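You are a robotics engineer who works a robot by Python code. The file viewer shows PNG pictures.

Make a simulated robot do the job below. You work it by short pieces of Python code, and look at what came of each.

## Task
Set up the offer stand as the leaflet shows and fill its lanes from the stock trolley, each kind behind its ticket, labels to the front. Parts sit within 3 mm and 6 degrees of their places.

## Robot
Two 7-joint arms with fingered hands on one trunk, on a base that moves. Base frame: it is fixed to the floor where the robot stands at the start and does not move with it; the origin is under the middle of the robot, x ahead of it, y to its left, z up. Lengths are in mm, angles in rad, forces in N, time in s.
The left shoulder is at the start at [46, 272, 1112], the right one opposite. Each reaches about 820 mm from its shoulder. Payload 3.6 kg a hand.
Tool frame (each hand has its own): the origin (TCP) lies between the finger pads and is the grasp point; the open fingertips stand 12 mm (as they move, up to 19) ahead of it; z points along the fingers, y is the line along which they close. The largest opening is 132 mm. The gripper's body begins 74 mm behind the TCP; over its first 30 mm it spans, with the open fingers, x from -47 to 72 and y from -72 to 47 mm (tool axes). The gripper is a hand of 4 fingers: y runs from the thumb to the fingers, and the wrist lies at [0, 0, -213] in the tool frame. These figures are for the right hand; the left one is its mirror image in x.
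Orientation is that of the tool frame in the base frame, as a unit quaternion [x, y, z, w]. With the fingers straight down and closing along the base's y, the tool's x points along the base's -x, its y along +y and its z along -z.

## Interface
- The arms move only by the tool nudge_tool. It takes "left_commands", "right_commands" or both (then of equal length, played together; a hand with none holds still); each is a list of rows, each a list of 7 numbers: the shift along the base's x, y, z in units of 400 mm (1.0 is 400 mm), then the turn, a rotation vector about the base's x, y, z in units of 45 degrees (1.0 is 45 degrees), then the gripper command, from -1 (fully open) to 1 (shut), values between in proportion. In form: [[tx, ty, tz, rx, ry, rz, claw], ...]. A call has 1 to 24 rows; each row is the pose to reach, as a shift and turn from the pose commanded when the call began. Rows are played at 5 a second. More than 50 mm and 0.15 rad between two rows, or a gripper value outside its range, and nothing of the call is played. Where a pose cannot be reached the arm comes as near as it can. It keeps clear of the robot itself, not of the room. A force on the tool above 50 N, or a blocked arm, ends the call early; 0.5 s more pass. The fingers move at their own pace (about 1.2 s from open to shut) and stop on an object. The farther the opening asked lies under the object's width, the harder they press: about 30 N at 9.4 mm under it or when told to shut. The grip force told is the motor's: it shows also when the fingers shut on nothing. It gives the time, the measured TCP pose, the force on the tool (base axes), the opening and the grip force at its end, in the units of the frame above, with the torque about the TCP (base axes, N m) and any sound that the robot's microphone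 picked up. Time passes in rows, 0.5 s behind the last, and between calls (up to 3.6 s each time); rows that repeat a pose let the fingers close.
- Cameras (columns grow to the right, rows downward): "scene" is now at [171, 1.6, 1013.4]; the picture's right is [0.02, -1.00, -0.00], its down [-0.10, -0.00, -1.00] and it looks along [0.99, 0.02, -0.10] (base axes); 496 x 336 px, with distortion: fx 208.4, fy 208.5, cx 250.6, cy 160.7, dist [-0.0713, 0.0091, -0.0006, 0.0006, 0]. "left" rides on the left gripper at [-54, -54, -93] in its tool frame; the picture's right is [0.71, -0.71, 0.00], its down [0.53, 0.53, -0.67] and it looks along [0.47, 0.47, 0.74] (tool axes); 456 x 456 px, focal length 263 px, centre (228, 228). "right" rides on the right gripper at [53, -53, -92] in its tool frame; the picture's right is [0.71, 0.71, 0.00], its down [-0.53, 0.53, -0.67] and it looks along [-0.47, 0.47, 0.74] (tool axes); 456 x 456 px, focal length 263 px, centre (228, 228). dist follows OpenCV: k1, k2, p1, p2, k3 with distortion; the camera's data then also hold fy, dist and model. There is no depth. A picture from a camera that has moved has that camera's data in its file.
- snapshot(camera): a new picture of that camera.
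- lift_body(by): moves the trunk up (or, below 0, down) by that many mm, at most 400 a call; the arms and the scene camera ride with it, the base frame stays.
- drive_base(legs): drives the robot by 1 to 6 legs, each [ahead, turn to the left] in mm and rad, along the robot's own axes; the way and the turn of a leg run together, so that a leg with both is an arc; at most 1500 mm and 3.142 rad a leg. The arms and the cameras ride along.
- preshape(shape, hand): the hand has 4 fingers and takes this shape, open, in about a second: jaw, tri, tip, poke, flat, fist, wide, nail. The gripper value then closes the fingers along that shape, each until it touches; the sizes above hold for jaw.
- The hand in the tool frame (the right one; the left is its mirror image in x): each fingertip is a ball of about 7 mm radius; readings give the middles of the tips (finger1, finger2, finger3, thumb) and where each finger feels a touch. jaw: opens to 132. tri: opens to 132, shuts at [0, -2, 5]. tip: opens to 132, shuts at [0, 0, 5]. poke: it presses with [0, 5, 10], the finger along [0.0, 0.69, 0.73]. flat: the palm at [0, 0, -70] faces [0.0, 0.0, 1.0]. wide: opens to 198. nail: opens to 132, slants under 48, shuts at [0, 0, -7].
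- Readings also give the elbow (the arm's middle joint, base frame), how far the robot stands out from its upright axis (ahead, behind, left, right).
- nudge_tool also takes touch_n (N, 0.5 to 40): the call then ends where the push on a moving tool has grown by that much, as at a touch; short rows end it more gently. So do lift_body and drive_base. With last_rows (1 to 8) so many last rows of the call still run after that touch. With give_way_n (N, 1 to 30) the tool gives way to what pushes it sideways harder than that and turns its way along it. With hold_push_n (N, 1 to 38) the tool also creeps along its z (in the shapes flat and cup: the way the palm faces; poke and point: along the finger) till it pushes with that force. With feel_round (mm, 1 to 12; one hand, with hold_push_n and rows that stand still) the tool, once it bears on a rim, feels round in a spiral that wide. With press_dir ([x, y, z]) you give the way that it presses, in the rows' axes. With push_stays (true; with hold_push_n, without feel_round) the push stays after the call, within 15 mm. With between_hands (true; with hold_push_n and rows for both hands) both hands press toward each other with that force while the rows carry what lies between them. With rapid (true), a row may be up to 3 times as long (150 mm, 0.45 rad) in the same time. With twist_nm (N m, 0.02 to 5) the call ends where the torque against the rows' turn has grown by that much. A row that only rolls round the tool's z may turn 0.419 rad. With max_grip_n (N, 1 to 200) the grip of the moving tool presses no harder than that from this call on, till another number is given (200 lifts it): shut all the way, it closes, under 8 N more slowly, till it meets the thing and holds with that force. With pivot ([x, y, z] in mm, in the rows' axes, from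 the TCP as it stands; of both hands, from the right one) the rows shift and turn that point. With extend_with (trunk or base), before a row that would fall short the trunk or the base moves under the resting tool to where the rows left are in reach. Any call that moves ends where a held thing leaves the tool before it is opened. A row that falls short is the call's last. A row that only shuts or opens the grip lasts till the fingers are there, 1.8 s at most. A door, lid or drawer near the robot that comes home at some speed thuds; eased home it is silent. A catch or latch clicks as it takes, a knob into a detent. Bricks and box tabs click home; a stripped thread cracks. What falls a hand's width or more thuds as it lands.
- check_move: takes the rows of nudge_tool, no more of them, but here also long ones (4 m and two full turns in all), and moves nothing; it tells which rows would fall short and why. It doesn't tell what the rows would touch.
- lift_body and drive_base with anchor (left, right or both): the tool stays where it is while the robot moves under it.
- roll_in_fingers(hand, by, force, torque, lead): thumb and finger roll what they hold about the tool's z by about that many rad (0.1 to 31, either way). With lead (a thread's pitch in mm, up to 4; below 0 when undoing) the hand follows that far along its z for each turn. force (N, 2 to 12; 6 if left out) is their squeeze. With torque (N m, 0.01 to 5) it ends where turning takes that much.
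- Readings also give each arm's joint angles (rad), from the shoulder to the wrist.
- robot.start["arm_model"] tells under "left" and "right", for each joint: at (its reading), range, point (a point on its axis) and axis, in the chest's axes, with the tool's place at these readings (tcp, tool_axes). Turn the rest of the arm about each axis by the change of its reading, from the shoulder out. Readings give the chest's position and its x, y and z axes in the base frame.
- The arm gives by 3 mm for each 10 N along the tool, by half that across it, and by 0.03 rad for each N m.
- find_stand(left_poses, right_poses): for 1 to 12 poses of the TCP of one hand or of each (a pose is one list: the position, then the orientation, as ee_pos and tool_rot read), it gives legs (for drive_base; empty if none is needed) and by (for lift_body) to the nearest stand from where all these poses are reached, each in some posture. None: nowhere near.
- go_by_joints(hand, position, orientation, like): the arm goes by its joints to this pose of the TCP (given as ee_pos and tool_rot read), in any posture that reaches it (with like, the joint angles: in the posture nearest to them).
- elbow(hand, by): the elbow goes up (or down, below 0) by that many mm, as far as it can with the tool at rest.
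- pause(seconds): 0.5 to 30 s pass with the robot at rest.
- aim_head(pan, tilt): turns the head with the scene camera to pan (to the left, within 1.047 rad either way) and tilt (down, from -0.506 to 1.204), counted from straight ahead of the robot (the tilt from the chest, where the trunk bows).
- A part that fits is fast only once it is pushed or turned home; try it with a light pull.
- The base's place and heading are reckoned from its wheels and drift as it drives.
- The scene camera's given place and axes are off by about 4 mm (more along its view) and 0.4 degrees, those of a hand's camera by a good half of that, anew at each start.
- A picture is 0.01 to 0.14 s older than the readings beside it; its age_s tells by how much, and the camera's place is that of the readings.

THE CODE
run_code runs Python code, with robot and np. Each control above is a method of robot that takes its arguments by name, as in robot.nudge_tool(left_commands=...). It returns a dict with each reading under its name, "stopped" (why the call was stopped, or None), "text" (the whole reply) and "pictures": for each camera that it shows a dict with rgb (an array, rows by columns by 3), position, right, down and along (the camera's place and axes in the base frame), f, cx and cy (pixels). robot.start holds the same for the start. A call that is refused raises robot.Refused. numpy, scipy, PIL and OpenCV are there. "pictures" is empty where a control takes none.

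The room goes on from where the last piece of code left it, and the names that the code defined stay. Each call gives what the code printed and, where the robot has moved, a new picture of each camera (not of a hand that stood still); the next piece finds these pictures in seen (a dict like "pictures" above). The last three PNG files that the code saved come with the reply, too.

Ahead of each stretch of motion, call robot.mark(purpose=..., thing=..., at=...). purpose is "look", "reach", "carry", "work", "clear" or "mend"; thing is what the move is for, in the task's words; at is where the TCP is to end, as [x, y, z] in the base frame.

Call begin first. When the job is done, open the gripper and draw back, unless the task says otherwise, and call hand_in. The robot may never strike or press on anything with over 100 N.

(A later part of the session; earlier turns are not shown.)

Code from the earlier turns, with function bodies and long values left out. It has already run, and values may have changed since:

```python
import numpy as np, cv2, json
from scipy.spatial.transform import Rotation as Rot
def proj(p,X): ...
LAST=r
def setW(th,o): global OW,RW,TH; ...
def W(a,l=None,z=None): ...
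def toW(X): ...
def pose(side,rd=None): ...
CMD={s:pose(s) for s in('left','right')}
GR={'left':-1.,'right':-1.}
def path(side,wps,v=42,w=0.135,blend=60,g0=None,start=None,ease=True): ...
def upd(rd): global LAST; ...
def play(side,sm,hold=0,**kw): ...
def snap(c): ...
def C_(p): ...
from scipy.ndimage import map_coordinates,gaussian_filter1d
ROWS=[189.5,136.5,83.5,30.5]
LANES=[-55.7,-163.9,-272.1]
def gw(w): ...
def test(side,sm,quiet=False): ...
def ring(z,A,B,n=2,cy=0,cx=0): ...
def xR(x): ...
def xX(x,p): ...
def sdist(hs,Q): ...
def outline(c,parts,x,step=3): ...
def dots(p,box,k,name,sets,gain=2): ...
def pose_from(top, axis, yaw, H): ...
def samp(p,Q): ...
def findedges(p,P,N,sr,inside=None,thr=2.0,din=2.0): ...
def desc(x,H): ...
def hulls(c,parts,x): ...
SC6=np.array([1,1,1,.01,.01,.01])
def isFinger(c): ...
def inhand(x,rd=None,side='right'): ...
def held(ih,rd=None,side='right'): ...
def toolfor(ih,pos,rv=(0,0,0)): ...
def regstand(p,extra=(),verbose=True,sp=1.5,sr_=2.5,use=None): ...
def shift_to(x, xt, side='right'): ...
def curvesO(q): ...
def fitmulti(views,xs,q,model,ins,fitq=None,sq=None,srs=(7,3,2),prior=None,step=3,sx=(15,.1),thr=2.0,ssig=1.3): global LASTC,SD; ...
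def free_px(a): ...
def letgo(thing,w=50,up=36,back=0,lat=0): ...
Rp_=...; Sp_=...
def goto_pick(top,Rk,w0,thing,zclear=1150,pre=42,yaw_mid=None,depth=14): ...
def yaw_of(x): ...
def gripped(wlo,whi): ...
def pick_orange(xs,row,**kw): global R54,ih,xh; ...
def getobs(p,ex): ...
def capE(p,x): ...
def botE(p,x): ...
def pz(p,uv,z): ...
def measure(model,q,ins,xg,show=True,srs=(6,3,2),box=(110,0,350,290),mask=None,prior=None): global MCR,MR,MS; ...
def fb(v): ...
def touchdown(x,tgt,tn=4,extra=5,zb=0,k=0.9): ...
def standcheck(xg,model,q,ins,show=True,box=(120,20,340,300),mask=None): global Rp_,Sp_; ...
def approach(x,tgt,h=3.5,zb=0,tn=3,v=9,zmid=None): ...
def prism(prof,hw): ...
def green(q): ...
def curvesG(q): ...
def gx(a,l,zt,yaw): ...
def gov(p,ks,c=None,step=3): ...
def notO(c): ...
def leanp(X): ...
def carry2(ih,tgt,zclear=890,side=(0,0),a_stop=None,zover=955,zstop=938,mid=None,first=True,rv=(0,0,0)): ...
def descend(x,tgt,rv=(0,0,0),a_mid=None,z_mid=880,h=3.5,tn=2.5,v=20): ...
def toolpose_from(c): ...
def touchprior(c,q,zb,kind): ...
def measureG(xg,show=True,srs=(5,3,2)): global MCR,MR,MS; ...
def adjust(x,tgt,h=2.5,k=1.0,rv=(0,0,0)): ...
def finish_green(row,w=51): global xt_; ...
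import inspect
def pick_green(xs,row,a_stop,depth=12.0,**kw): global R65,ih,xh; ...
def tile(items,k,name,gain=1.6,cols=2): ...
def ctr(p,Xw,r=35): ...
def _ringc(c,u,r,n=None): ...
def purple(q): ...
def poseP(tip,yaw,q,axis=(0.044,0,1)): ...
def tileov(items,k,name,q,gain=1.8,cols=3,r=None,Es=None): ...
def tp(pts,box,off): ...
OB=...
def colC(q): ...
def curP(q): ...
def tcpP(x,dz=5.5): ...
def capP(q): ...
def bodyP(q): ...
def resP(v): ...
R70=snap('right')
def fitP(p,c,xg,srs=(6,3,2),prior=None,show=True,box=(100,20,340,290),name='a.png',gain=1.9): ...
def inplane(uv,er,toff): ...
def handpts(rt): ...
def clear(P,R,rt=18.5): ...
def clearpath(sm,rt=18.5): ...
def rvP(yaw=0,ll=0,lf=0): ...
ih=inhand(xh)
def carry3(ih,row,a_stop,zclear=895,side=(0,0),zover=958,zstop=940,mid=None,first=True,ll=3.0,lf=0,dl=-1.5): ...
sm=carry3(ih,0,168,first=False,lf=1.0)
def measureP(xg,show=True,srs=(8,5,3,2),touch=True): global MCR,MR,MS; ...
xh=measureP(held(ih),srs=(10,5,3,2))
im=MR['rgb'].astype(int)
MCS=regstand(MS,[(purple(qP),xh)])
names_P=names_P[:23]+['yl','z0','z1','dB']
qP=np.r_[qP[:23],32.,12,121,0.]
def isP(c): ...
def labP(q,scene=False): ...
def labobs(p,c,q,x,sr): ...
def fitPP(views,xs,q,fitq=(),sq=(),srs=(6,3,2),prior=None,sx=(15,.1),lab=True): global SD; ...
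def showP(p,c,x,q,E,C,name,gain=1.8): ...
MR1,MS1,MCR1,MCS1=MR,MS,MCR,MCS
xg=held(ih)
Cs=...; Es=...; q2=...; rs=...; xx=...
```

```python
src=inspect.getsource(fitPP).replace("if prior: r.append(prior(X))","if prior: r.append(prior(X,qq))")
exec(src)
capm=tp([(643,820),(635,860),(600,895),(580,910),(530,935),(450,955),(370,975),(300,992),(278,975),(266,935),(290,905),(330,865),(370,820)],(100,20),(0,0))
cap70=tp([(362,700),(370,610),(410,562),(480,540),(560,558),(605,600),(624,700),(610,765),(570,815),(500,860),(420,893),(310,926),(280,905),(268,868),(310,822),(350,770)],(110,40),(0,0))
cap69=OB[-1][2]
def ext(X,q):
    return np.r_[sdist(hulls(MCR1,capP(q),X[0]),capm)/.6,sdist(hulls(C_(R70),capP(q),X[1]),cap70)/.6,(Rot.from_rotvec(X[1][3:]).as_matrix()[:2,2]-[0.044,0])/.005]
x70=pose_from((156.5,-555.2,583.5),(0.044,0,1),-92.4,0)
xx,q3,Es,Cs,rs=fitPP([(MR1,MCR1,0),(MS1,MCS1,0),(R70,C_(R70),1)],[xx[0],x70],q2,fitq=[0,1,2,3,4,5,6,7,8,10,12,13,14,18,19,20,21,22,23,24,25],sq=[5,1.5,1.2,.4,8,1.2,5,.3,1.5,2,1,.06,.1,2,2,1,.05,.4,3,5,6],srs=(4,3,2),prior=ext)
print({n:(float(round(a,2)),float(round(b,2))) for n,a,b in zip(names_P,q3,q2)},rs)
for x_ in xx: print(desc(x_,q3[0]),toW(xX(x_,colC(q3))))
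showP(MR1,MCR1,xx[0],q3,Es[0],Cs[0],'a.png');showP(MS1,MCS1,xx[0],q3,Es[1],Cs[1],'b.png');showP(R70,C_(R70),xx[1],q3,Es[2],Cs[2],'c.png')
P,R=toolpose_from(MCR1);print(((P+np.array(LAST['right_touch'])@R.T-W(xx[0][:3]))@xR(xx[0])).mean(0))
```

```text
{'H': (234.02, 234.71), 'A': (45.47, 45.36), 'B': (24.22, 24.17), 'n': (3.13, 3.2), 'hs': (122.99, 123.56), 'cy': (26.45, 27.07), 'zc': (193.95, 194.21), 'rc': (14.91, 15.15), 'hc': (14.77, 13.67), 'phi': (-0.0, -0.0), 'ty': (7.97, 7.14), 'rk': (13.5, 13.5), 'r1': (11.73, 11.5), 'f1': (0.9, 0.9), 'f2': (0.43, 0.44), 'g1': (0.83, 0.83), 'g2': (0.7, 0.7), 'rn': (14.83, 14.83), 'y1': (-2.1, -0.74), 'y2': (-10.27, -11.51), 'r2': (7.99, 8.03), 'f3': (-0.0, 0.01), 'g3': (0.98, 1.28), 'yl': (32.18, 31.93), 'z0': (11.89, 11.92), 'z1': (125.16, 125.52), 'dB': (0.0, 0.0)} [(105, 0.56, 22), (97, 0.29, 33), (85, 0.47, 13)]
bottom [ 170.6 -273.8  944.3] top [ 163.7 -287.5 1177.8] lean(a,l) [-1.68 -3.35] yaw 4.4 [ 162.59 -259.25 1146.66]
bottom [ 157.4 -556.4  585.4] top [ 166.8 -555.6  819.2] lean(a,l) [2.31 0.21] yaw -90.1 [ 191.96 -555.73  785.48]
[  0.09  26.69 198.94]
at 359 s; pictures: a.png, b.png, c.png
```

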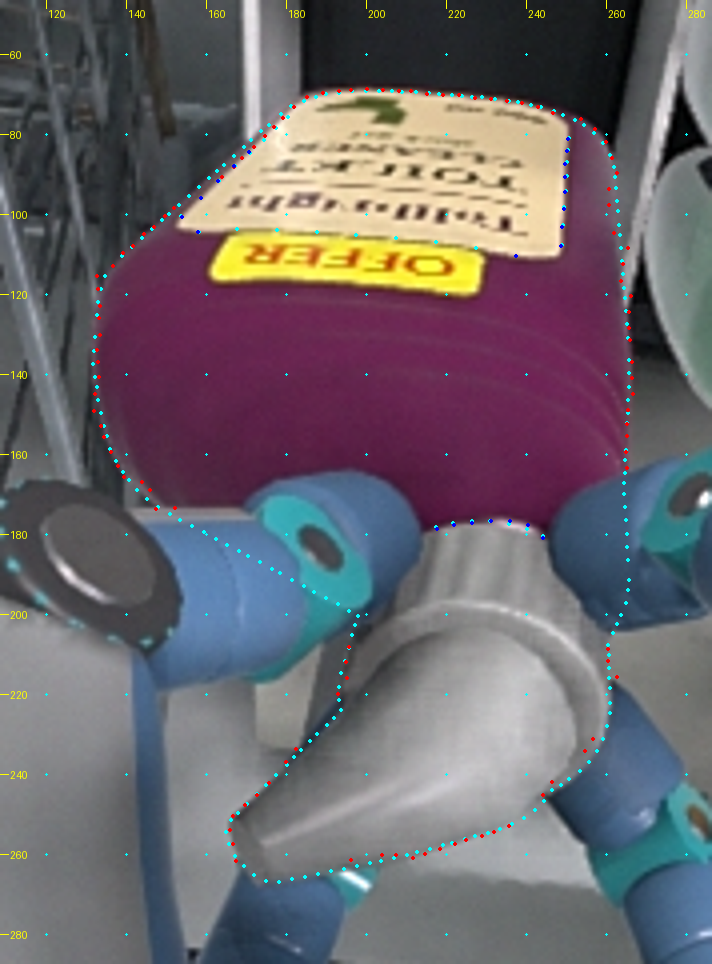

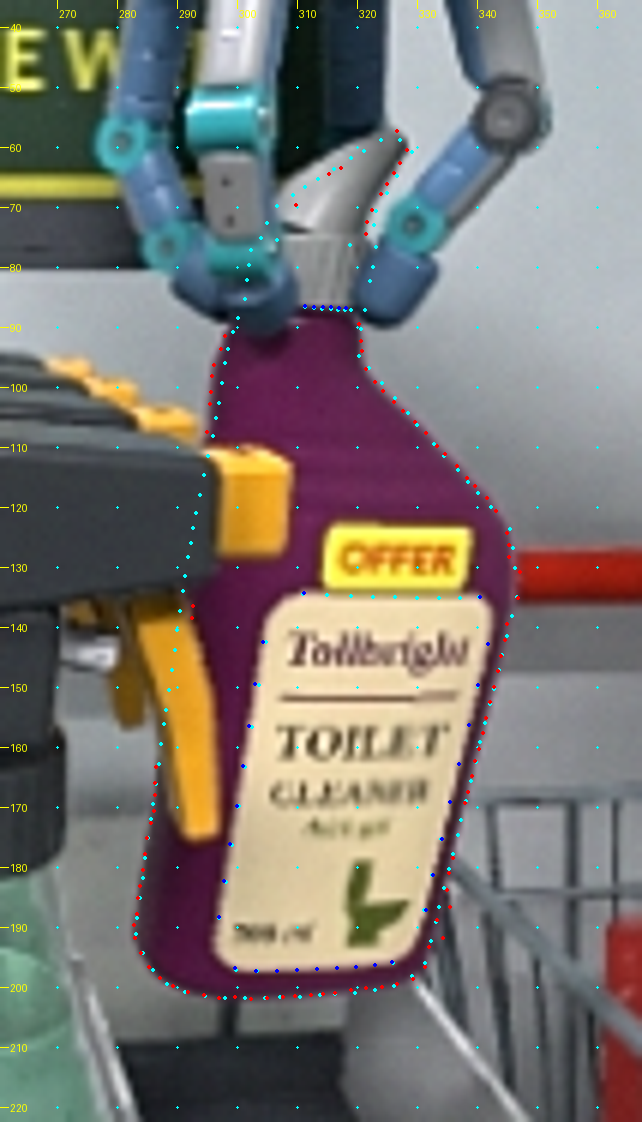

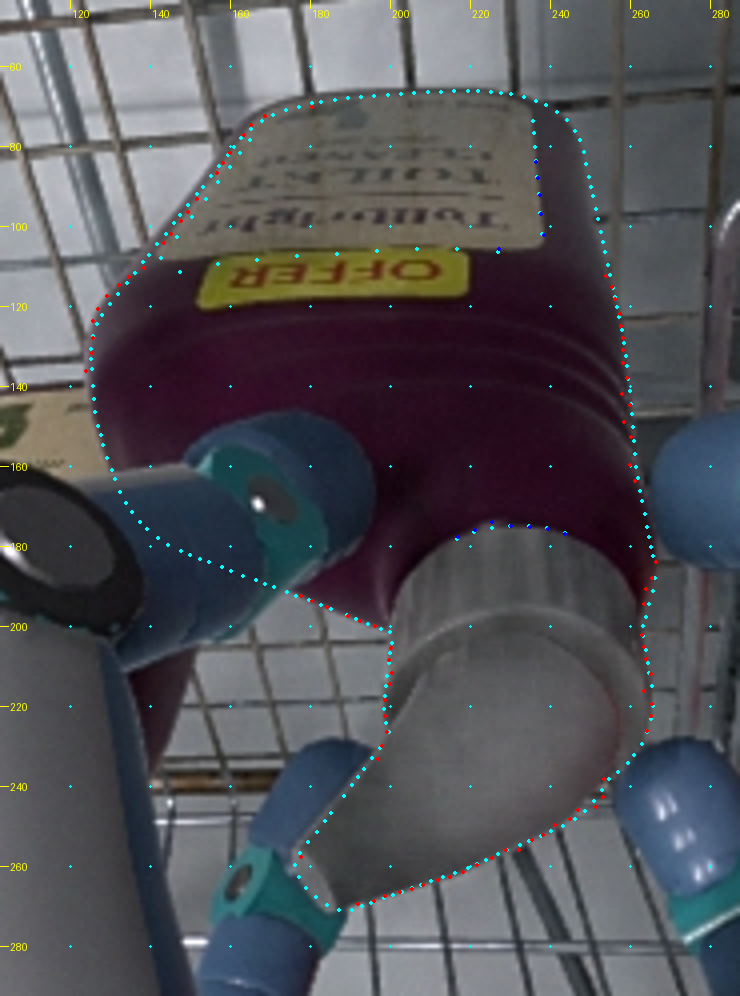

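```python
qP=q3.copy();xh=xx[0].copy();xh[3:]=(Rot.from_rotvec([0,0,np.radians(-.8)])*Rot.from_rotvec(xh[3:])).as_rotvec()
def inhand_c(x,c):
    # in-hand pose from a registered camera
    P,R=toolpose_from(c);return R.T@(W(x[:3])-P),R.T@xR(x)
print('right divider top',[pz(MCR,(u,v),922) for u,v in((171.3,30),(171.8,75))],'left',[pz(MCR,(u,v),922) for u,v in((281.5,40),(272,90))])
def planP(x,wps,v=18,blend=8,start=None,ease=True):
    g=GR['right'];return path('right',[(*shift_to(x,[*p,*rvP(0,ll,lf)]),g) for p,ll,lf in wps],v=v,blend=blend,start=start,ease=ease)
dTool=toolpose_from(MCR)[0]-pose('right')[0];print(RW.T@dTool)
s1=planP(xh,[((171,-273,930),3,1.5),((179,-273,882),3,1.5)])
s2=planP(xh,[((186,-272.5,868),2.6,1.5),((189.3,-272.1,859.5),2.2,1.5)],v=5,blend=3,start=s1[-1][:2],ease=False)
ec=toolpose_from(MCR)[0]-CMD['right'][0]
for P,R,_ in s1+s2: print(toW(P+ec),clear(P+ec,R))
t=test('right',s1+s2)
```

```text
right divider top [array([ 123.74, -326.  ,  922.  ]), array([ 162.98, -326.24,  922.  ])] left [array([ 117.84, -217.51,  922.  ]), array([ 163.29, -216.12,  922.  ])]
[-2.36 -0.23 -0.49]
[ 165.57 -257.22 1139.33] {'grn': (24.7, 'noz0'), 'hdr': (24.3, 'sign')}
[ 168.44 -256.37 1123.79] {'grn': (15.4, 'noz0'), 'hdr': (21.0, 'sign')}
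[ 171.05 -256.37 1108.16] {'grn': (10.1, 'noz0'), 'hdr': (18.4, 'sign')}
[ 173.65 -256.37 1092.53] {'grn': (6.0, 'noz0'), 'hdr': (13.8, 'bar')}
[ 174.95 -256.37 1084.72] {'grn': (6.4, 'noz0'), 'hdr': (10.6, 'bar')}
[ 176.81 -255.86 1080.97] {'grn': (6.5, 'noz1'), 'hdr': (8.8, 'bar')}
[ 178.67 -255.35 1077.22] {'grn': (6.1, 'noz1'), 'hdr': (6.9, 'bar')}
[ 180.53 -254.84 1073.47] {'grn': (6.0, 'noz1'), 'hdr': (5.0, 'bar')}
[ 182.27 -254.24 1069.68] {'grn': (6.6, 'noz1'), 'hdr': (3.2, 'bar')}
[ 183.78 -253.45 1065.82] {'grn': (7.2, 'noz1'), 'hdr': (1.7, 'bar')}
[ 185.26 -252.64 1061.96] {'grn': (8.3, 'noz1'), 'hdr': (0.3, 'bar')}
11 rows: every row is in reach
at 359 s; pictures: scene
```

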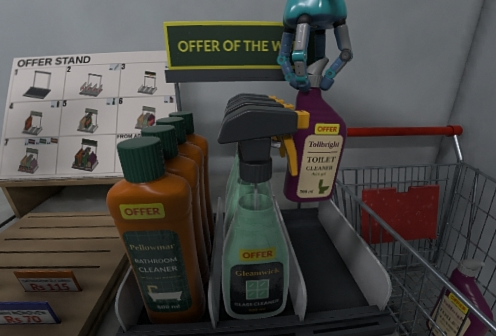

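```python
s1=planP(xh,[((172,-273,930),3.2,1.8),((181,-273,882),3.2,2.1)])
s2=planP(xh,[((187,-272.5,868),2.6,2.1),((189.3,-272.1,859),2.0,2.1)],v=5,blend=3,start=s1[-1][:2],ease=False)
print([ (clear(P+ec,R)['grn'][0],clear(P+ec,R)['hdr'][0]) for P,R,_ in s1+s2])
t=test('right',s1+s2)
def measureP(xg,show=True,srs=(6,3,2),scene=True):
    global MR,MS,MCR,MCS,ec
    MR=snap('right');MS=snap('scene');ex=[(purple(qP),xg)];MCR=regstand(MR,ex)
    P,R=toolpose_from(MCR);tc=np.array(LAST.get('right_touch',[]));ec=P-CMD['right'][0]
    def pr(X,q):
        x=X[0];Tb=(P+tc@R.T-W(x[:3]))@xR(x);return (Tb[:,:2].mean(0)-[0,26.6])/.6
    xx,_,Es,Cs,rs=fitPP([(MR,MCR,0)],[xg],qP,srs=srs,prior=pr if len(tc)==4 else None);x=xx[0]
    print(desc(x,qP[0]),rs,SD.round(1))
    if len(tc): print('touch in bottle',((P+tc@R.T-W(x[:3]))@xR(x)).mean(0),'tool',toW(P),'clear',clear(P,R))
    if show: showP(MR,MCR,x,qP,Es[0],Cs[0],'a.png',gain=2.2)
    return x
ih=inhand(xh)
if t.startswith('every'):
    play('right',s1) and play('right',s2,hold=1,touch_n=2.0)
    xh=measureP(np.array([189.3,-272.1,859,*rvP(0,2,2.1)]))
```

```text
[(25.0, 24.6), (16.2, 21.4), (11.0, 18.9), (6.7, 14.7), (6.9, 11.6), (7.1, 10.0), (6.3, 8.3), (5.8, 6.7), (6.1, 5.3), (6.0, 4.3), (6.2, 3.3)]
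11 rows: every row is in reach
right t 360.7 W [ 175.58 -258.3  1083.62] err [ 0.46 -1.97 -2.24] rot [0.004, -0.005, 0.001] F [ 0.16  0.79 -6.6 ] T [0.09, 0.03, -0.01] w 34.3 gf 30.0 stop None
   q [1.614, 0.688, -1.36, 1.447, 1.7, -1.55, 0.237] elbow [  12.19 -495.13 1304.92]
   ! right_touch: [[15.9, -1.1, 3.4], [-0.6, 12.1, 2.0], [-13.5, -1.5, 1.6], [0.6, -16.8, 3.0]]
   ! right joints allow a turn about the tool's z of: [2.793, -3.142]
right t 362.6 W [ 184.01 -250.67 1060.62] err [ 0.58  0.51 -1.86] rot [0.006, 0.001, -0.001] F [ 0.13  0.38 -4.8 ] T [0.11, 0.01, 0.01] w 34.3 gf 30.2 stop None
   q [1.59, 0.632, -1.382, 1.384, 1.665, -1.534, 0.222] elbow [  14.47 -476.5  1294.72]
   ! right_touch: [[16.2, -0.7, 2.5], [0.2, 11.7, 1.6], [-13.9, -0.8, 2.4], [-0.3, -17.2, 2.7]]
   ! right joints allow a turn about the tool's z of: [2.793, -3.142]
bottom [ 189.  -272.6  859.6] top [ 181.  -281.  1093.4] lean(a,l) [-1.96 -2.07] yaw 0.5 [(101, 0.36, 23)] [0.1 0.1 0.2 0.1 0.1 0.3]
touch in bottle [ -0.03  26.12 198.85] tool [ 183.51 -252.61 1061.43] clear {'grn': (7.1, 'noz1'), 'hdr': (3.0, 'bar')}
at 363 s; pictures: scene, right, a.png
```

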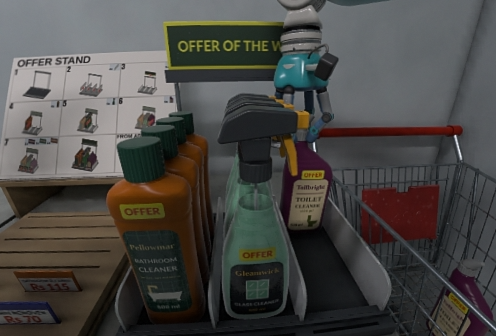

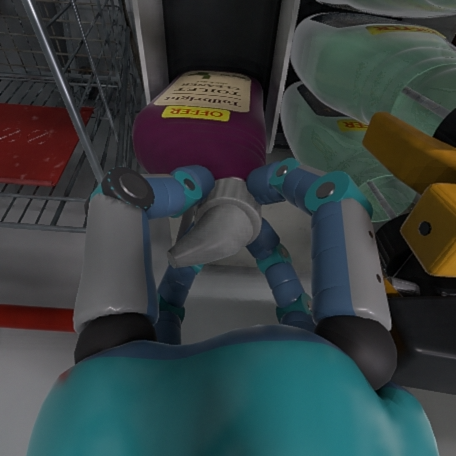

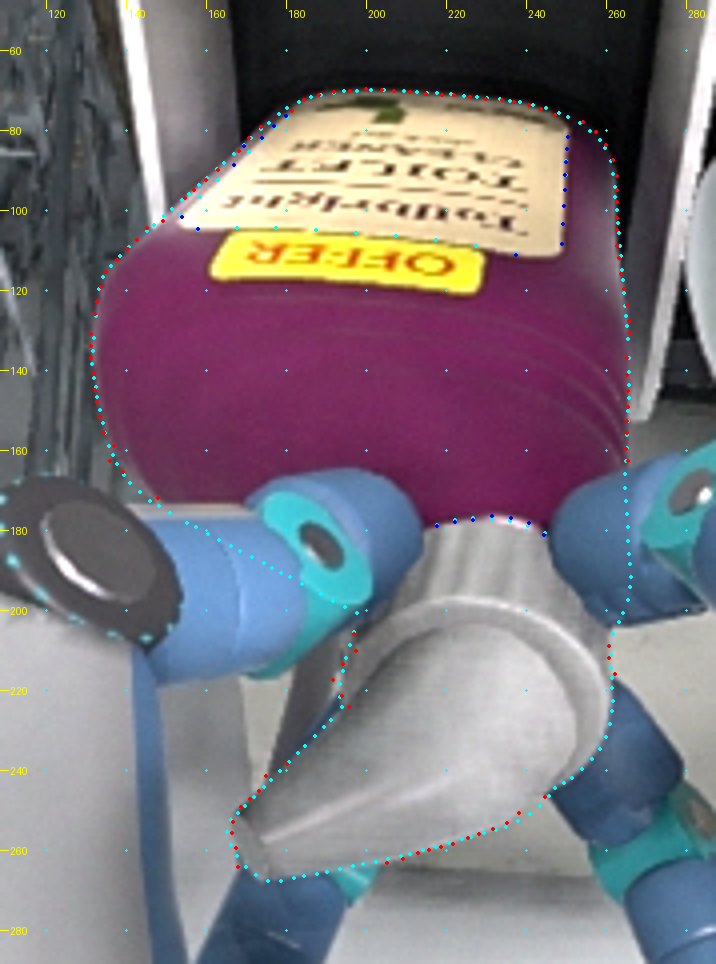

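```python
ih=inhand_c(xh,MCR)
def capclear(P,R,rt,xb):
    S=handpts(rt)[:108];X=(P+S[:,:3]@R.T-W(xb[:3]))@xR(xb);q=qP;cy=q[5];z1=q[6]+q[8];h=q[0]-z1
    zs=np.linspace(q[6]-12,q[0],60);cc=np.interp(zs,[z1,z1+.33*h,z1+.66*h,q[0]],[cy,cy+q[18],cy+q[19],q[10]]);rr=np.interp(zs,[z1,z1+.1,z1+.33*h,z1+.66*h,q[0]],[15,13.5,q[12],q[20],3.6])
    d=np.hypot(np.maximum(0,np.hypot(X[:,0,None],X[:,1,None]-cc)-rr),X[:,2,None]-zs)-S[:,3,None];return round(float(d.min()),1)
xb=np.array([ROWS[0],LANES[2],853.5,0,0,0])
for ll in (2,1.3,.7):
    P,R=toolfor(ih,(ROWS[0],LANES[2],854.8),rvP(0,ll,2.0));print('ll',ll,toW(P),clear(P,R))
    for rt in (26,29):
        print('  rt',rt,[(d,clear(P+RW@d,R,rt)['grn'][0],clear(P+RW@d,R,rt)['hdr'][0],capclear(P+RW@d,R,rt,xb)) for d in([0,0,0],[0,0,8],[0,-1,16],[-1,-4,24],[-3,-8,32],[-6,-12,44],[-10,-16,60])])
```

```text
ll 2 [ 184.09 -251.91 1056.58] {'grn': (4.3, 'noz0'), 'hdr': (2.4, 'bar')}
  rt 26 [([0, 0, 0], 4.3, 2.4, -4.7), ([0, 0, 8], 2.6, 2.4, -4.7), ([0, -1, 16], 1.0, 2.4, -1.9), ([-1, -4, 24], 3.2, 3.4, -0.4), ([-3, -8, 32], 6.8, 6.3, 3.0), ([-6, -12, 44], 13.4, 9.2, 9.5), ([-10, -16, 60], 20.3, 12.8, 20.2)]
  rt 29 [([0, 0, 0], 3.9, 2.4, -1.7), ([0, 0, 8], 1.2, 2.4, -1.7), ([0, -1, 16], -0.7, 2.4, 0.7), ([-1, -4, 24], 1.6, 3.4, 1.7), ([-3, -8, 32], 5.5, 6.3, 4.8), ([-6, -12, 44], 12.1, 7.8, 11.1), ([-10, -16, 60], 19.0, 11.4, 21.3)]
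ll 1.3 [ 184.09 -249.45 1056.32] {'grn': (3.6, 'noz0'), 'hdr': (2.4, 'bar')}
  rt 26 [([0, 0, 0], 3.0, 2.4, -2.8), ([0, 0, 8], 0.9, 2.4, -2.8), ([0, -1, 16], -1.2, 2.4, -0.4), ([-1, -4, 24], 0.4, 3.4, 0.5), ([-3, -8, 32], 3.9, 6.2, 3.8), ([-6, -12, 44], 10.5, 9.2, 9.6), ([-10, -16, 60], 17.6, 12.8, 20.9)]
  rt 29 [([0, 0, 0], 1.4, 2.4, 0.2), ([0, 0, 8], -0.5, 2.4, 0.2), ([0, -1, 16], -2.8, 2.4, 1.6), ([-1, -4, 24], -1.2, 3.4, 2.8), ([-3, -8, 32], 2.6, 6.2, 5.6), ([-6, -12, 44], 9.3, 7.8, 12.0), ([-10, -16, 60], 16.4, 11.4, 22.1)]
ll 0.7 [ 184.1  -247.34 1056.07] {'grn': (2.8, 'noz0'), 'hdr': (2.4, 'bar')}
  rt 26 [([0, 0, 0], 1.2, 2.4, -1.2), ([0, 0, 8], -0.5, 2.4, -1.2), ([0, -1, 16], -2.4, 2.4, 0.3), ([-1, -4, 24], -1.8, 3.4, 1.5), ([-3, -8, 32], 1.5, 6.1, 3.2), ([-6, -12, 44], 8.1, 9.1, 8.1), ([-10, -16, 60], 15.4, 12.8, 21.6)]
  rt 29 [([0, 0, 0], -0.7, 2.4, 1.8), ([0, 0, 8], -1.9, 2.4, 1.8), ([0, -1, 16], -3.7, 2.4, 2.6), ([-1, -4, 24], -3.5, 3.4, 4.0), ([-3, -8, 32], 0.1, 6.1, 6.2), ([-6, -12, 44], 6.8, 7.8, 10.5), ([-10, -16, 60], 14.2, 11.4, 22.9)]
at 363 s; pictures: none, as the robot has not moved
```

```python
def RX(d,f=0,y=0): return RW@Rot.from_rotvec(np.radians([d,-f,y])).as_matrix()@RW.T
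def outseq(P,R,tilt=7,back=1.):
    return [(P+RW@np.array([d[0]*back,d[1],d[2]]),RX(k*tilt)@R) for d,k in (([0,0,0],.3),([0,0,0],.55),([0,0,1],.7),([0,0,8],1),([-1,-2,20],1),([-5,-7,36],1),([-12,-14,58],.8))]
for ll in (1.8,1.3):
    P,R=toolfor(ih,(ROWS[0],LANES[2],854.8),rvP(0,ll,2.0))
    for rt in (27,29): print(ll,rt,[(clear(p,r,rt)['grn'][0],clear(p,r,rt)['hdr'][0],capclear(p,r,rt,xb)) for p,r in outseq(P,R)])
```

```text
1.8 27 [(5.1, 2.4, -3.1), (5.7, 2.4, -3.0), (5.8, 2.4, -2.9), (4.1, 2.4, -2.8), (4.1, 3.4, 1.0), (9.9, 9.8, 4.4), (18.3, 14.3, 20.2)]
1.8 29 [(4.3, 2.4, -1.1), (4.9, 2.4, -1.0), (5.0, 2.4, -0.9), (3.2, 2.4, -0.8), (3.1, 3.4, 2.8), (9.1, 9.8, 6.4), (17.3, 13.4, 21.1)]
1.3 27 [(3.6, 2.4, -1.7), (4.3, 2.4, -1.7), (4.2, 2.4, -1.6), (2.8, 2.4, -1.5), (2.1, 3.4, 2.0), (7.7, 9.7, 3.1), (16.4, 14.3, 19.3)]
1.3 29 [(2.4, 2.4, 0.3), (3.4, 2.4, 0.3), (3.4, 2.4, 0.4), (1.8, 2.4, 0.5), (1.0, 3.4, 3.9), (7.0, 9.7, 5.1), (15.4, 13.4, 20.1)]
at 363 s; pictures: none, as the robot has not moved
```

```python
ok=touchdown(xh,(ROWS[0],LANES[2]),tn=3.2);print(ok)
xt_=measureP(np.r_[xh[:2],855,xh[3:]])
```

```text
right t 363.9 W [ 184.46 -251.87 1060.02] err [0. 0. 0.] rot [0.0, 0.0, 0.0] F [-0.57 -0.13 -5.5 ] T [0.08, 0.04, 0.03] w 34.4 gf 30.0 stop stopped in row 4 (right hand): the force on the tool changed by as much as was asked; the commanded pose now lies on the row's line, as far along as the tool got
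   q [1.588, 0.628, -1.382, 1.379, 1.663, -1.534, 0.218] elbow [  16.59 -478.36 1289.82]
   ! right_touch: [[16.1, -0.7, 2.9], [-0.5, 12.3, 2.1], [-13.6, -0.3, 1.7], [-0.2, -17.1, 2.8]]
   ! right joints allow a turn about the tool's z of: [2.793, -3.142]
   ! stopped in row 4 (right hand): the force on the tool changed by as much as was asked; the commanded pose now lies on the row's line, as far along as the tool got
True
bottom [ 190.3 -275.5  856.5] top [ 183.1 -280.  1090.4] lean(a,l) [-1.76 -1.1 ] yaw -0.1 [(110, 0.54, 23)] [0.1 0.1 0.2 0.1 0.1 0.3]
touch in bottle [ -0.47  26.37 200.87] tool [ 184.92 -252.12 1060.07] clear {'grn': (7.8, 'noz1'), 'hdr': (1.7, 'bar')}
at 364 s; pictures: scene, a.png
```

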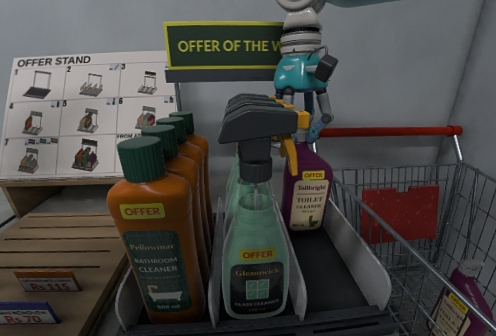

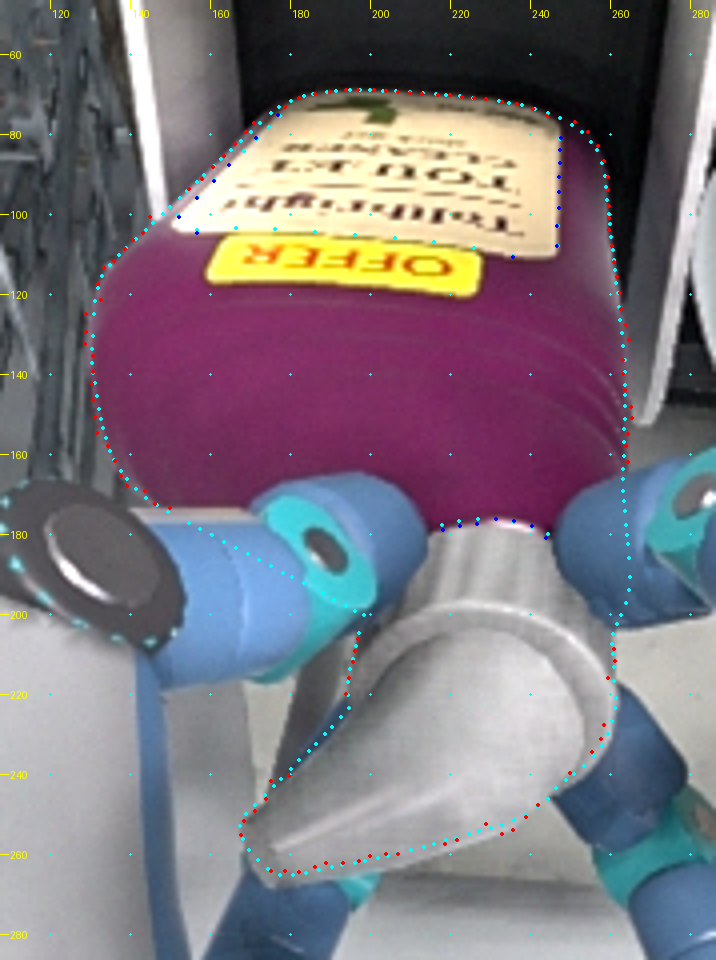

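```python
def refit(xg,zt=198.9,sz=.4,show=True,srs=(4,2.5,2)):
    P,R=toolpose_from(MCR);tc=np.array(LAST['right_touch'])
    def pr(X,q):
        x=X[0];Tb=(P+tc@R.T-W(x[:3]))@xR(x);return (Tb.mean(0)-[0,26.4,zt])/[.5,.5,sz]
    xx,_,Es,Cs,rs=fitPP([(MR,MCR,0)],[xg],qP,srs=srs,prior=pr);x=xx[0];print(desc(x,qP[0]),rs,'low',low(x))
    if show: showP(MR,MCR,x,qP,Es[0],Cs[0],'a.png',gain=2.2)
    return x
def low(x): return round(float(((xX(x,ring(0,qP[1]-3,qP[2]-3,qP[3]))-W(0,0,0))@RW)[:,2].min()),1)
xg=xt_.copy();xg[2]+=2
xh=refit(xg)
for ll in (1.3,2.0):
    xt=np.r_[ROWS[0],LANES[2],855,rvP(0,ll,2.0)];xt[2]+=853.7-low(xt);P,R=shift_to(xh,xt);print(ll,xt[2],toW(P+ec),clear(P+ec,R),[(clear(p+ec,r,28)['grn'][0],clear(p+ec,r,28)['hdr'][0],capclear(p+ec,r,28,xb)) for p,r in outseq(P,R)])
```

```text
bottom [ 189.8 -275.4  858.7] top [ 182.6 -280.  1092.6] lean(a,l) [-1.77 -1.12] yaw 0.3 [(100, 0.41, 21)] low 857.5
1.3 855.1 [ 183.96 -249.4  1056.52] {'grn': (4.4, 'noz0'), 'hdr': (2.6, 'bar')} [(3.4, 2.6, -0.7), (4.0, 2.6, -0.7), (4.1, 2.6, -0.6), (2.3, 2.6, -0.5), (2.1, 3.6, 3.2), (8.2, 9.9, 3.9), (16.1, 13.9, 19.5)]
2.0 855.5 [ 183.96 -251.86 1057.18] {'grn': (5.6, 'noz0'), 'hdr': (2.6, 'bar')} [(5.2, 2.6, -2.6), (6.0, 2.6, -2.5), (6.4, 2.6, -2.5), (4.3, 2.6, -2.1), (5.0, 3.6, 2.0), (11.2, 10.3, 5.8), (18.8, 13.9, 21.2)]
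at 364 s; pictures: a.png
```

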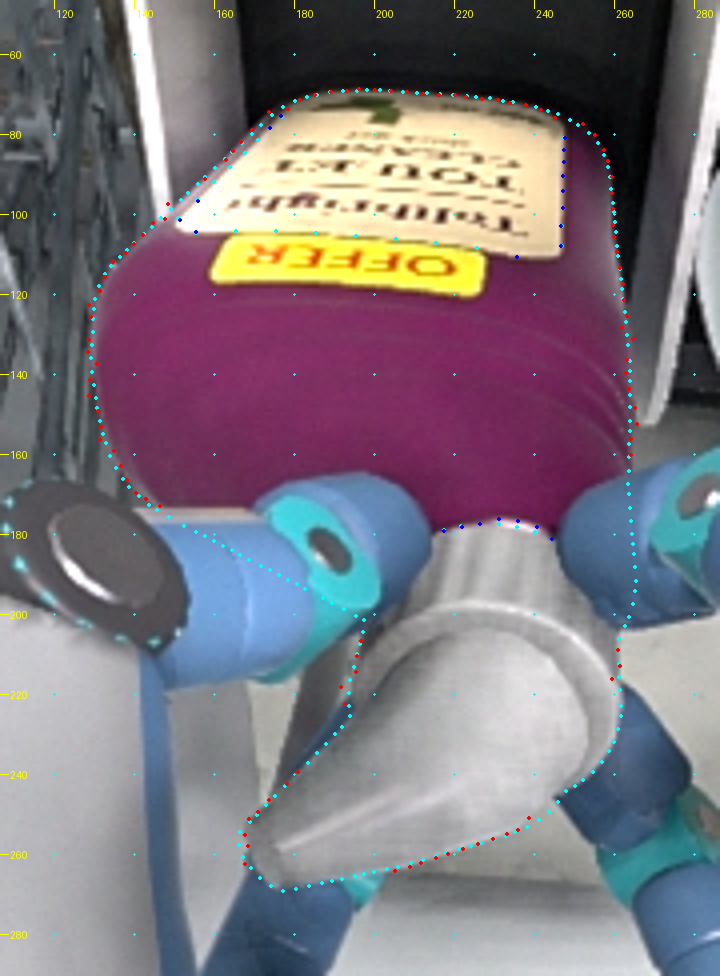

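```python
rd=robot.pause(seconds=1.0);upd(rd);print(rd['text'][:900])
```

```text
clock: 364.9
left_ee_pos: [716.5, -48.6, 1144.9]
left_tool_rot: [0.989, 0.15, 0.002, -0.002]
left_contact_force: [-0.1, 0.3, -0.1]
left_mean force: [-0.01, -0.28, -0.04]
left_ft_torque: [-0.02, 0.05, -0.02]
left_grip_width: 32.4
left_grasp_force: 0.0
left_shape: jaw
left_fingertips: [[-22.1, -0.4, 5.5], [-0.6, 22.9, 4.2], [22.9, 0.2, 4.7], [0.2, -23.6, 4.8]]
left_joint angles: [1.506, 1.628, -1.272, 2.028, -1.265, 1.585, 2.286]
left_elbow: [440.0, 41.5, 1348.8]
right_ee_pos: [1002.5, -485.6, 1056.9]
right_tool_rot: [0.204, 0.979, -0.017, 0.012]
right_contact_force: [0.1, -0.3, -5.8]
right_mean force: [0.0, -0.17, -5.5]
right_ft_torque: [0.1, 0.02, 0.01]
right_grip_width: 34.5
right_grasp_force: 30.1
right_shape: jaw
right_fingertips: [[18.6, -0.1, 2.0], [0.3, 15.3, 2.2], [-17.0, 0.0, 1.8], [0.0, -20.0, 3.4]]
right_touch: [[15.9, -1.8, 2.9], [-0.5, 12.8, 2.1], [-13.9, -1.4, 2.3], [0.0, -1
at 365 s; pictures: scene
```

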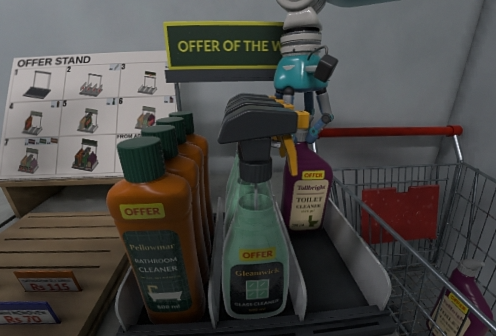

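```python
xt=np.r_[ROWS[0]-.2,LANES[2]+.3,855,rvP(0,1.6,2.0)];xt[2]+=854.4-low(xt)
xm=xt.copy();xm[2]=xh[2]-.8
g=GR['right'];sm=[(*shift_to(xh,xm),g),(*shift_to(xh,(xm+xt)/2),g),(*shift_to(xh,xt),g)]
play('right',sm,hold=2);print(LAST.get('right_mean force'))
MR=snap('right');MCR=regstand(MR,[(purple(qP),xt)]);ec=toolpose_from(MCR)[0]-CMD['right'][0];xh=refit(xt);print(toW(toolpose_from(MCR)[0]))
```

```text
right t 366.4 W [ 184.07 -248.58 1058.72] err [0.77 1.32 1.24] rot [-0.008, -0.008, 0.008] F [-0.1   0.66 -1.5 ] T [0.08, 0.04, 0.03] w 34.5 gf 30.0 stop None
   q [1.587, 0.628, -1.382, 1.389, 1.655, -1.527, 0.229] elbow [  16.59 -478.36 1289.82]
   ! right_touch: [[16.8, -2.0, 3.4], [0.2, 13.3, 1.2], [-13.8, -0.7, 1.6], [-0.1, -17.0, 2.7]]
   ! right joints allow a turn about the tool's z of: [2.793, -3.142]
[0.19, 0.94, -1.47]
bottom [ 189.4 -274.6  857.4] top [ 180.3 -277.4 1091.2] lean(a,l) [-2.22 -0.68] yaw 0.3 [(104, 0.36, 21)] low 856.3
[ 182.95 -249.8  1058.15]
at 366 s; pictures: scene, a.png
```

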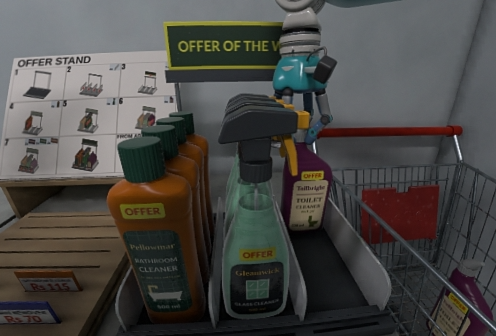

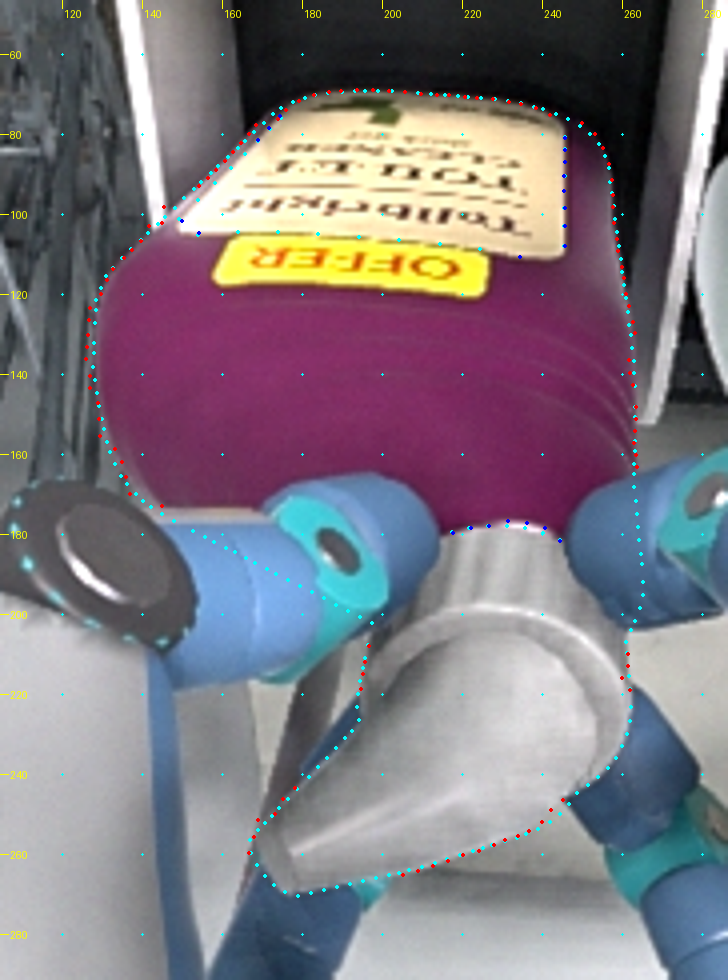

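```python
ZC=856.6   # height of the model's lowest point when the foot touches
xu=xh.copy();xu[2]+=3.0
xt=np.r_[ROWS[0]-.4,LANES[2]+.3,xh[2]+3.2,rvP(0,1.45,2.1)]
Pc0,Rc0=CMD['right']
sm=[(*shift_to(xh,xu),g),(*shift_to(xh,(xu+xt)/2),g),(*shift_to(xh,xt),g)]
play('right',sm,hold=1);print(LAST.get('right_mean force'))
MR=snap('right');MCR=regstand(MR,[(purple(qP),xt)]);ec=toolpose_from(MCR)[0]-CMD['right'][0];xh=refit(xt);print(toW(toolpose_from(MCR)[0]),clear(*toolpose_from(MCR)))
```

```text
right t 367.7 W [ 184.11 -249.12 1060.12] err [ 0.5   0.73 -0.91] rot [-0.006, -0.006, 0.007] F [ 0.54 -0.6  -5.2 ] T [0.1, 0.05, -0.01] w 34.5 gf 29.9 stop None
   q [1.583, 0.635, -1.372, 1.391, 1.663, -1.524, 0.229] elbow [  15.2  -480.64 1291.32]
   ! right_touch: [[15.6, -1.0, 3.1], [0.0, 12.5, 1.6], [-14.1, -0.9, 2.2], [0.1, -17.9, 3.7]]
   ! right joints allow a turn about the tool's z of: [2.793, -3.142]
None
bottom [ 190.4 -269.9  860.1] top [ 181.9 -278.3 1093.8] lean(a,l) [-2.1  -2.07] yaw -0.1 [(95, 0.4, 25)] low 858.2
[ 184.51 -249.99 1062.  ] {'grn': (5.9, 'noz1'), 'hdr': (2.3, 'bar')}
at 368 s; pictures: scene, a.png
```

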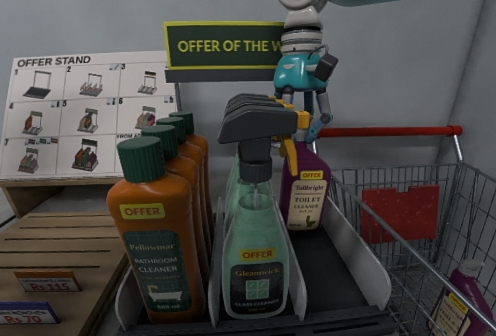

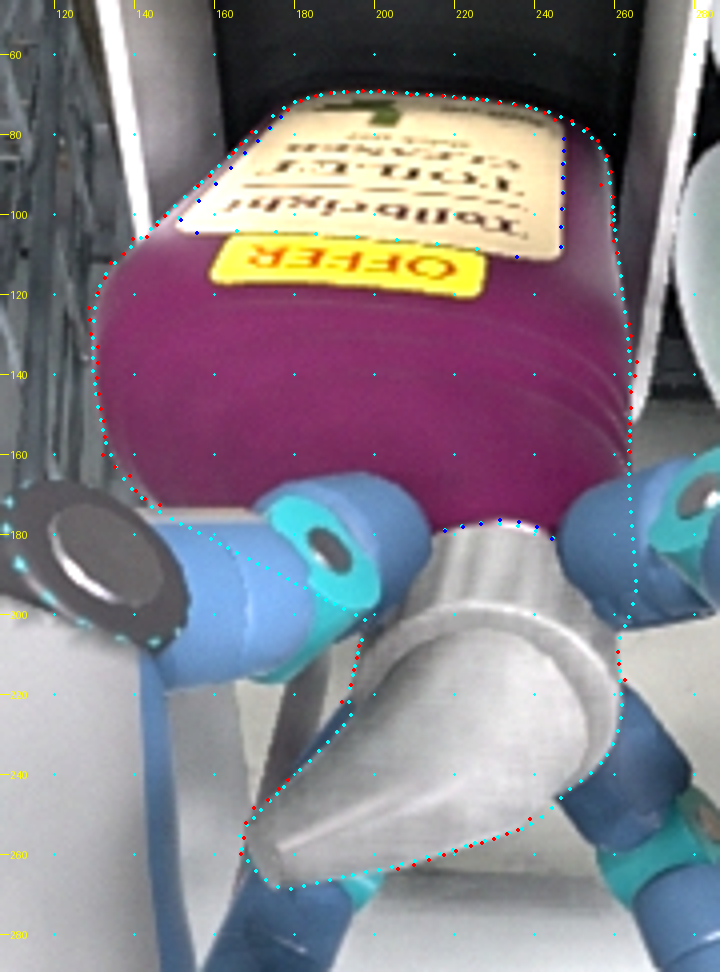

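```python
P,R=CMD['right'];d=RW@np.array([-.6,-.6,0])
play('right',[(P+d-[0,0,1.2],R,g),(P+d-[0,0,2.9],R,g)],hold=2);print(LAST.get('right_mean force'))
xt=xh.copy();xt[:3]+=[-.6,-1,-2]
MR=snap('right');MCR=regstand(MR,[(purple(qP),xt)]);ec=toolpose_from(MCR)[0]-CMD['right'][0];xh=refit(xt);print(toW(toolpose_from(MCR)[0]),clear(*toolpose_from(MCR)))
P,R=CMD['right'];print([(clear(p+ec,r,28)['grn'][0],clear(p+ec,r,28)['hdr'][0],capclear(p+ec,r,28,xb)) for p,r in outseq(P,R)])
```

```text
right t 369.0 W [ 182.56 -248.71 1060.42] err [-0.45  1.74  2.29] rot [-0.006, -0.006, 0.007] F [-0.51  2.28  1.6 ] T [0.06, 0.03, -0.03] w 34.8 gf 29.8 stop None
   q [1.58, 0.639, -1.372, 1.398, 1.662, -1.522, 0.232] elbow [  14.7  -482.16 1290.12]
   ! right_touch: [[15.6, 0.0, 2.8], [0.1, 12.3, 2.4], [-14.4, -0.7, 1.3], [-0.2, -17.1, 2.7]]
   ! right joints allow a turn about the tool's z of: [2.793, -3.142]
[-0.42, 1.7, 0.64]
bottom [ 189.5 -269.6  858.4] top [ 179.5 -277.7 1092.1] lean(a,l) [-2.44 -1.99] yaw -0.1 [(100, 0.53, 22)] low 856.5
[ 182.24 -249.38 1059.87] {'grn': (4.5, 'noz1'), 'hdr': (4.9, 'bar')}
[(1.6, 4.2, -1.7), (2.7, 4.2, -1.6), (2.5, 4.2, -1.6), (0.8, 4.1, 0.1), (2.4, 5.1, 4.2), (9.2, 12.0, 3.2), (17.0, 15.7, 21.9)]
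at 369 s; pictures: scene, a.png
```

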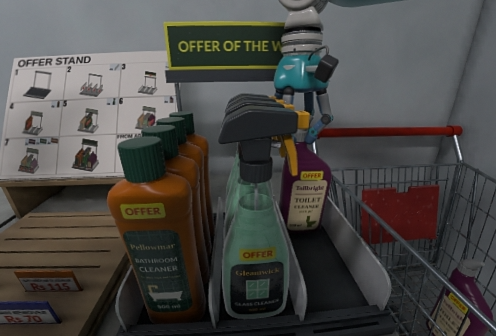

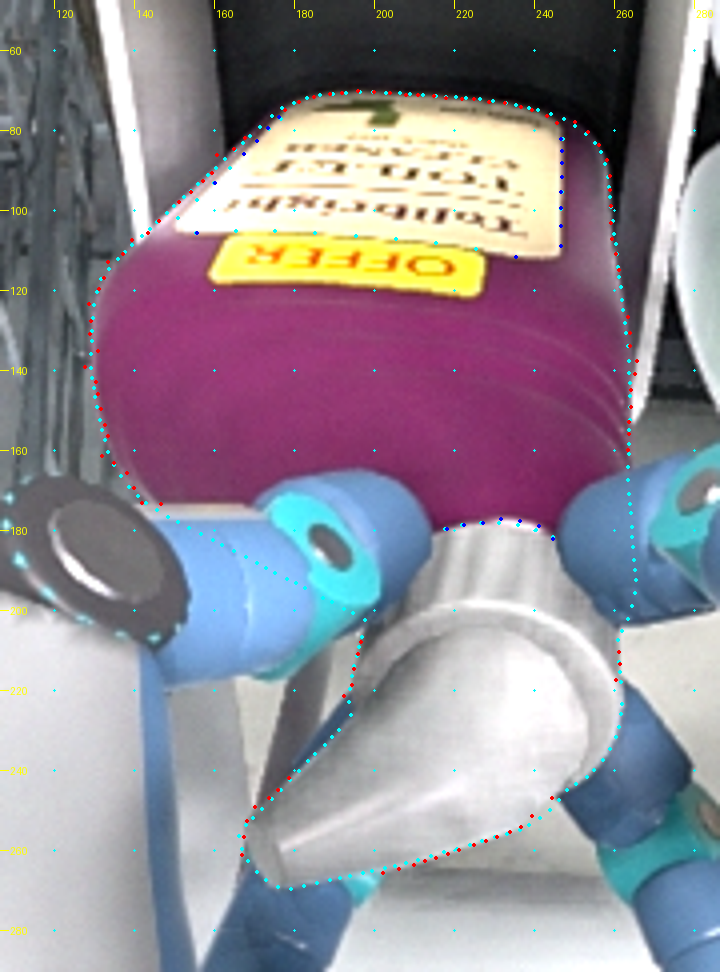

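```python
P,R=CMD['right'];d=RW@np.array([.6,-2.0,-.3])
play('right',[(P+d,R,g)],hold=2);print(LAST.get('right_mean force'))
xt=xh.copy();xt[:3]+=[0,-2,0]
MR=snap('right');MCR=regstand(MR,[(purple(qP),xt)]);ec=toolpose_from(MCR)[0]-CMD['right'][0];xh=refit(xt);print(toW(toolpose_from(MCR)[0]),clear(*toolpose_from(MCR)))
P,R=CMD['right'];print([(clear(p+ec,r,28)['grn'][0],clear(p+ec,r,28)['hdr'][0],capclear(p+ec,r,28,xb)) for p,r in outseq(P,R)])
```

```text
right t 370.1 W [ 182.65 -251.27 1059.72] err [-0.95  1.18  1.89] rot [-0.006, -0.006, 0.007] F [-0.54  2.18  2.  ] T [0.06, 0.03, -0.01] w 34.8 gf 30.1 stop None
   q [1.578, 0.641, -1.372, 1.395, 1.662, -1.522, 0.227] elbow [  13.43 -482.16 1290.62]
   ! right_touch: [[15.8, 0.2, 3.5], [-0.2, 13.0, 1.6], [-13.5, -0.6, 2.7], [0.0, -17.5, 3.6]]
   ! right joints allow a turn about the tool's z of: [2.793, -3.142]
[-0.42, 2.13, 2.41]
bottom [ 189.4 -271.5  858.9] top [ 180.6 -279.3 1092.7] lean(a,l) [-2.13 -1.91] yaw -0.3 [(104, 0.49, 24)] low 857.1
[ 183.11 -251.07 1060.5 ] {'grn': (6.1, 'noz1'), 'hdr': (3.9, 'bar')}
[(3.3, 3.3, -2.5), (4.0, 3.3, -2.5), (4.0, 3.3, -2.4), (2.5, 3.3, -0.1), (4.2, 4.3, 4.2), (11.0, 11.0, 5.1), (18.8, 14.9, 23.4)]
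at 370 s; pictures: scene, a.png
```

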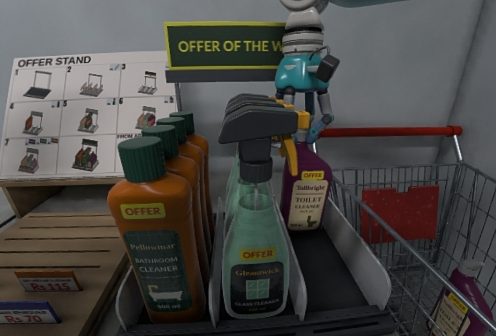

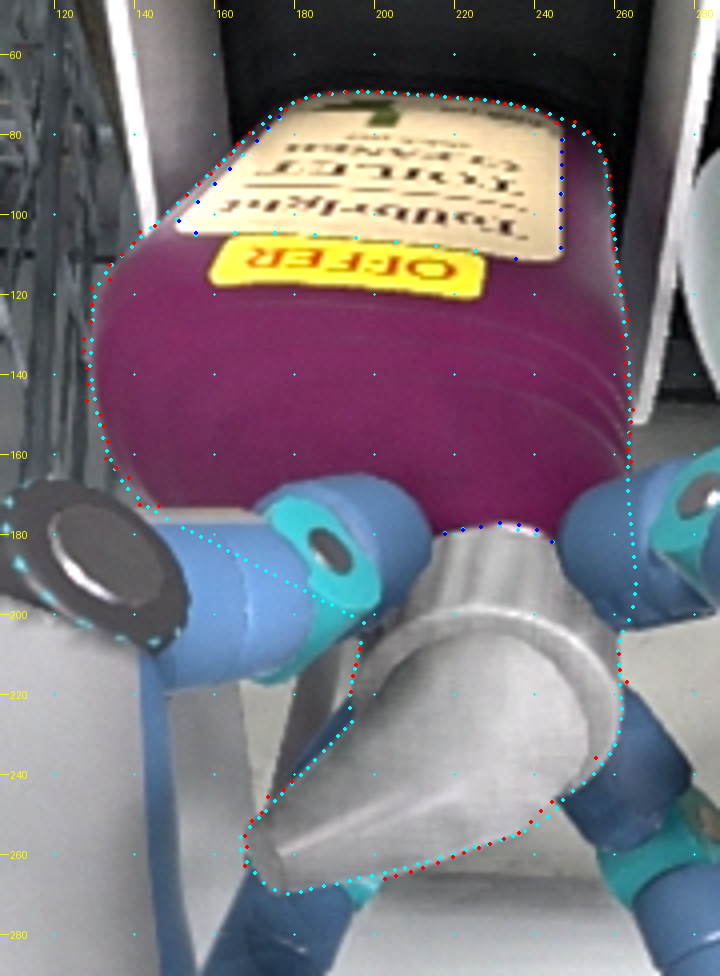

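```python
def releaseP(w=43,tilt=7,back=1.):
    P,R=CMD['right'];g=gw(w);P=P+[0,0,.5];sq=outseq(P,R,tilt,back)
    sm=[(P,R,g)]*3+[(p,r,g) for p,r in sq[1:]]
    t=test('right',sm,True)
    if not t.startswith('every'): print(t);return False
    robot.mark(purpose="clear",thing="purple bottle",at=sm[-1][0].tolist())
    return play('right',sm)
def standP(xg,show=True):
    global Rp_,Sp_
    Rp_=snap('right');Sp_=snap('scene');xg=np.r_[xg[:2],856.3,0,0,xg[5]];c=regstand(Rp_,[(purple(qP),xg)])
    up=lambda X,q:np.r_[X[0][3:5]/.002,(X[0][2]-856.0)/1.5]
    xx,_,Es,Cs,rs=fitPP([(Rp_,c,0)],[xg],qP,srs=(6,3,2),prior=up);x=xx[0];print('STANDING',desc(x,qP[0]),rs)
    if show: showP(Rp_,c,x,qP,Es[0],Cs[0],'b.png',gain=2.2)
    x=x.copy();x[3:5]=0;return x
releaseP()
r=standP(xh)
```

```text
right t 374.0 W [ 171.55 -266.34 1115.02] err [-0.05  0.11 -1.31] rot [-0.001, -0.006, 0.005] F [0.  0.  0.5] T [-0.01, 0.0, -0.01] w 42.6 gf 0.0 stop None
   q [1.595, 0.771, -1.265, 1.496, 1.744, -1.555, 0.222] elbow [   1.58 -518.58 1309.52]
   ! right joints allow a turn about the tool's z of: [2.793, -3.142]
right reg [-0.   0.1 -0.1 -0.  -0.  -0. ] {'D2': (5, 0.01), 'D3': (5, 0.08)}
STANDING bottom [ 188.  -272.   856.2] top [ 187.3 -272.8 1090.2] lean(a,l) [-0.16 -0.19] yaw -0.1 [(92, 0.49, 25)]
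at 374 s; pictures: scene, right, b.png
```

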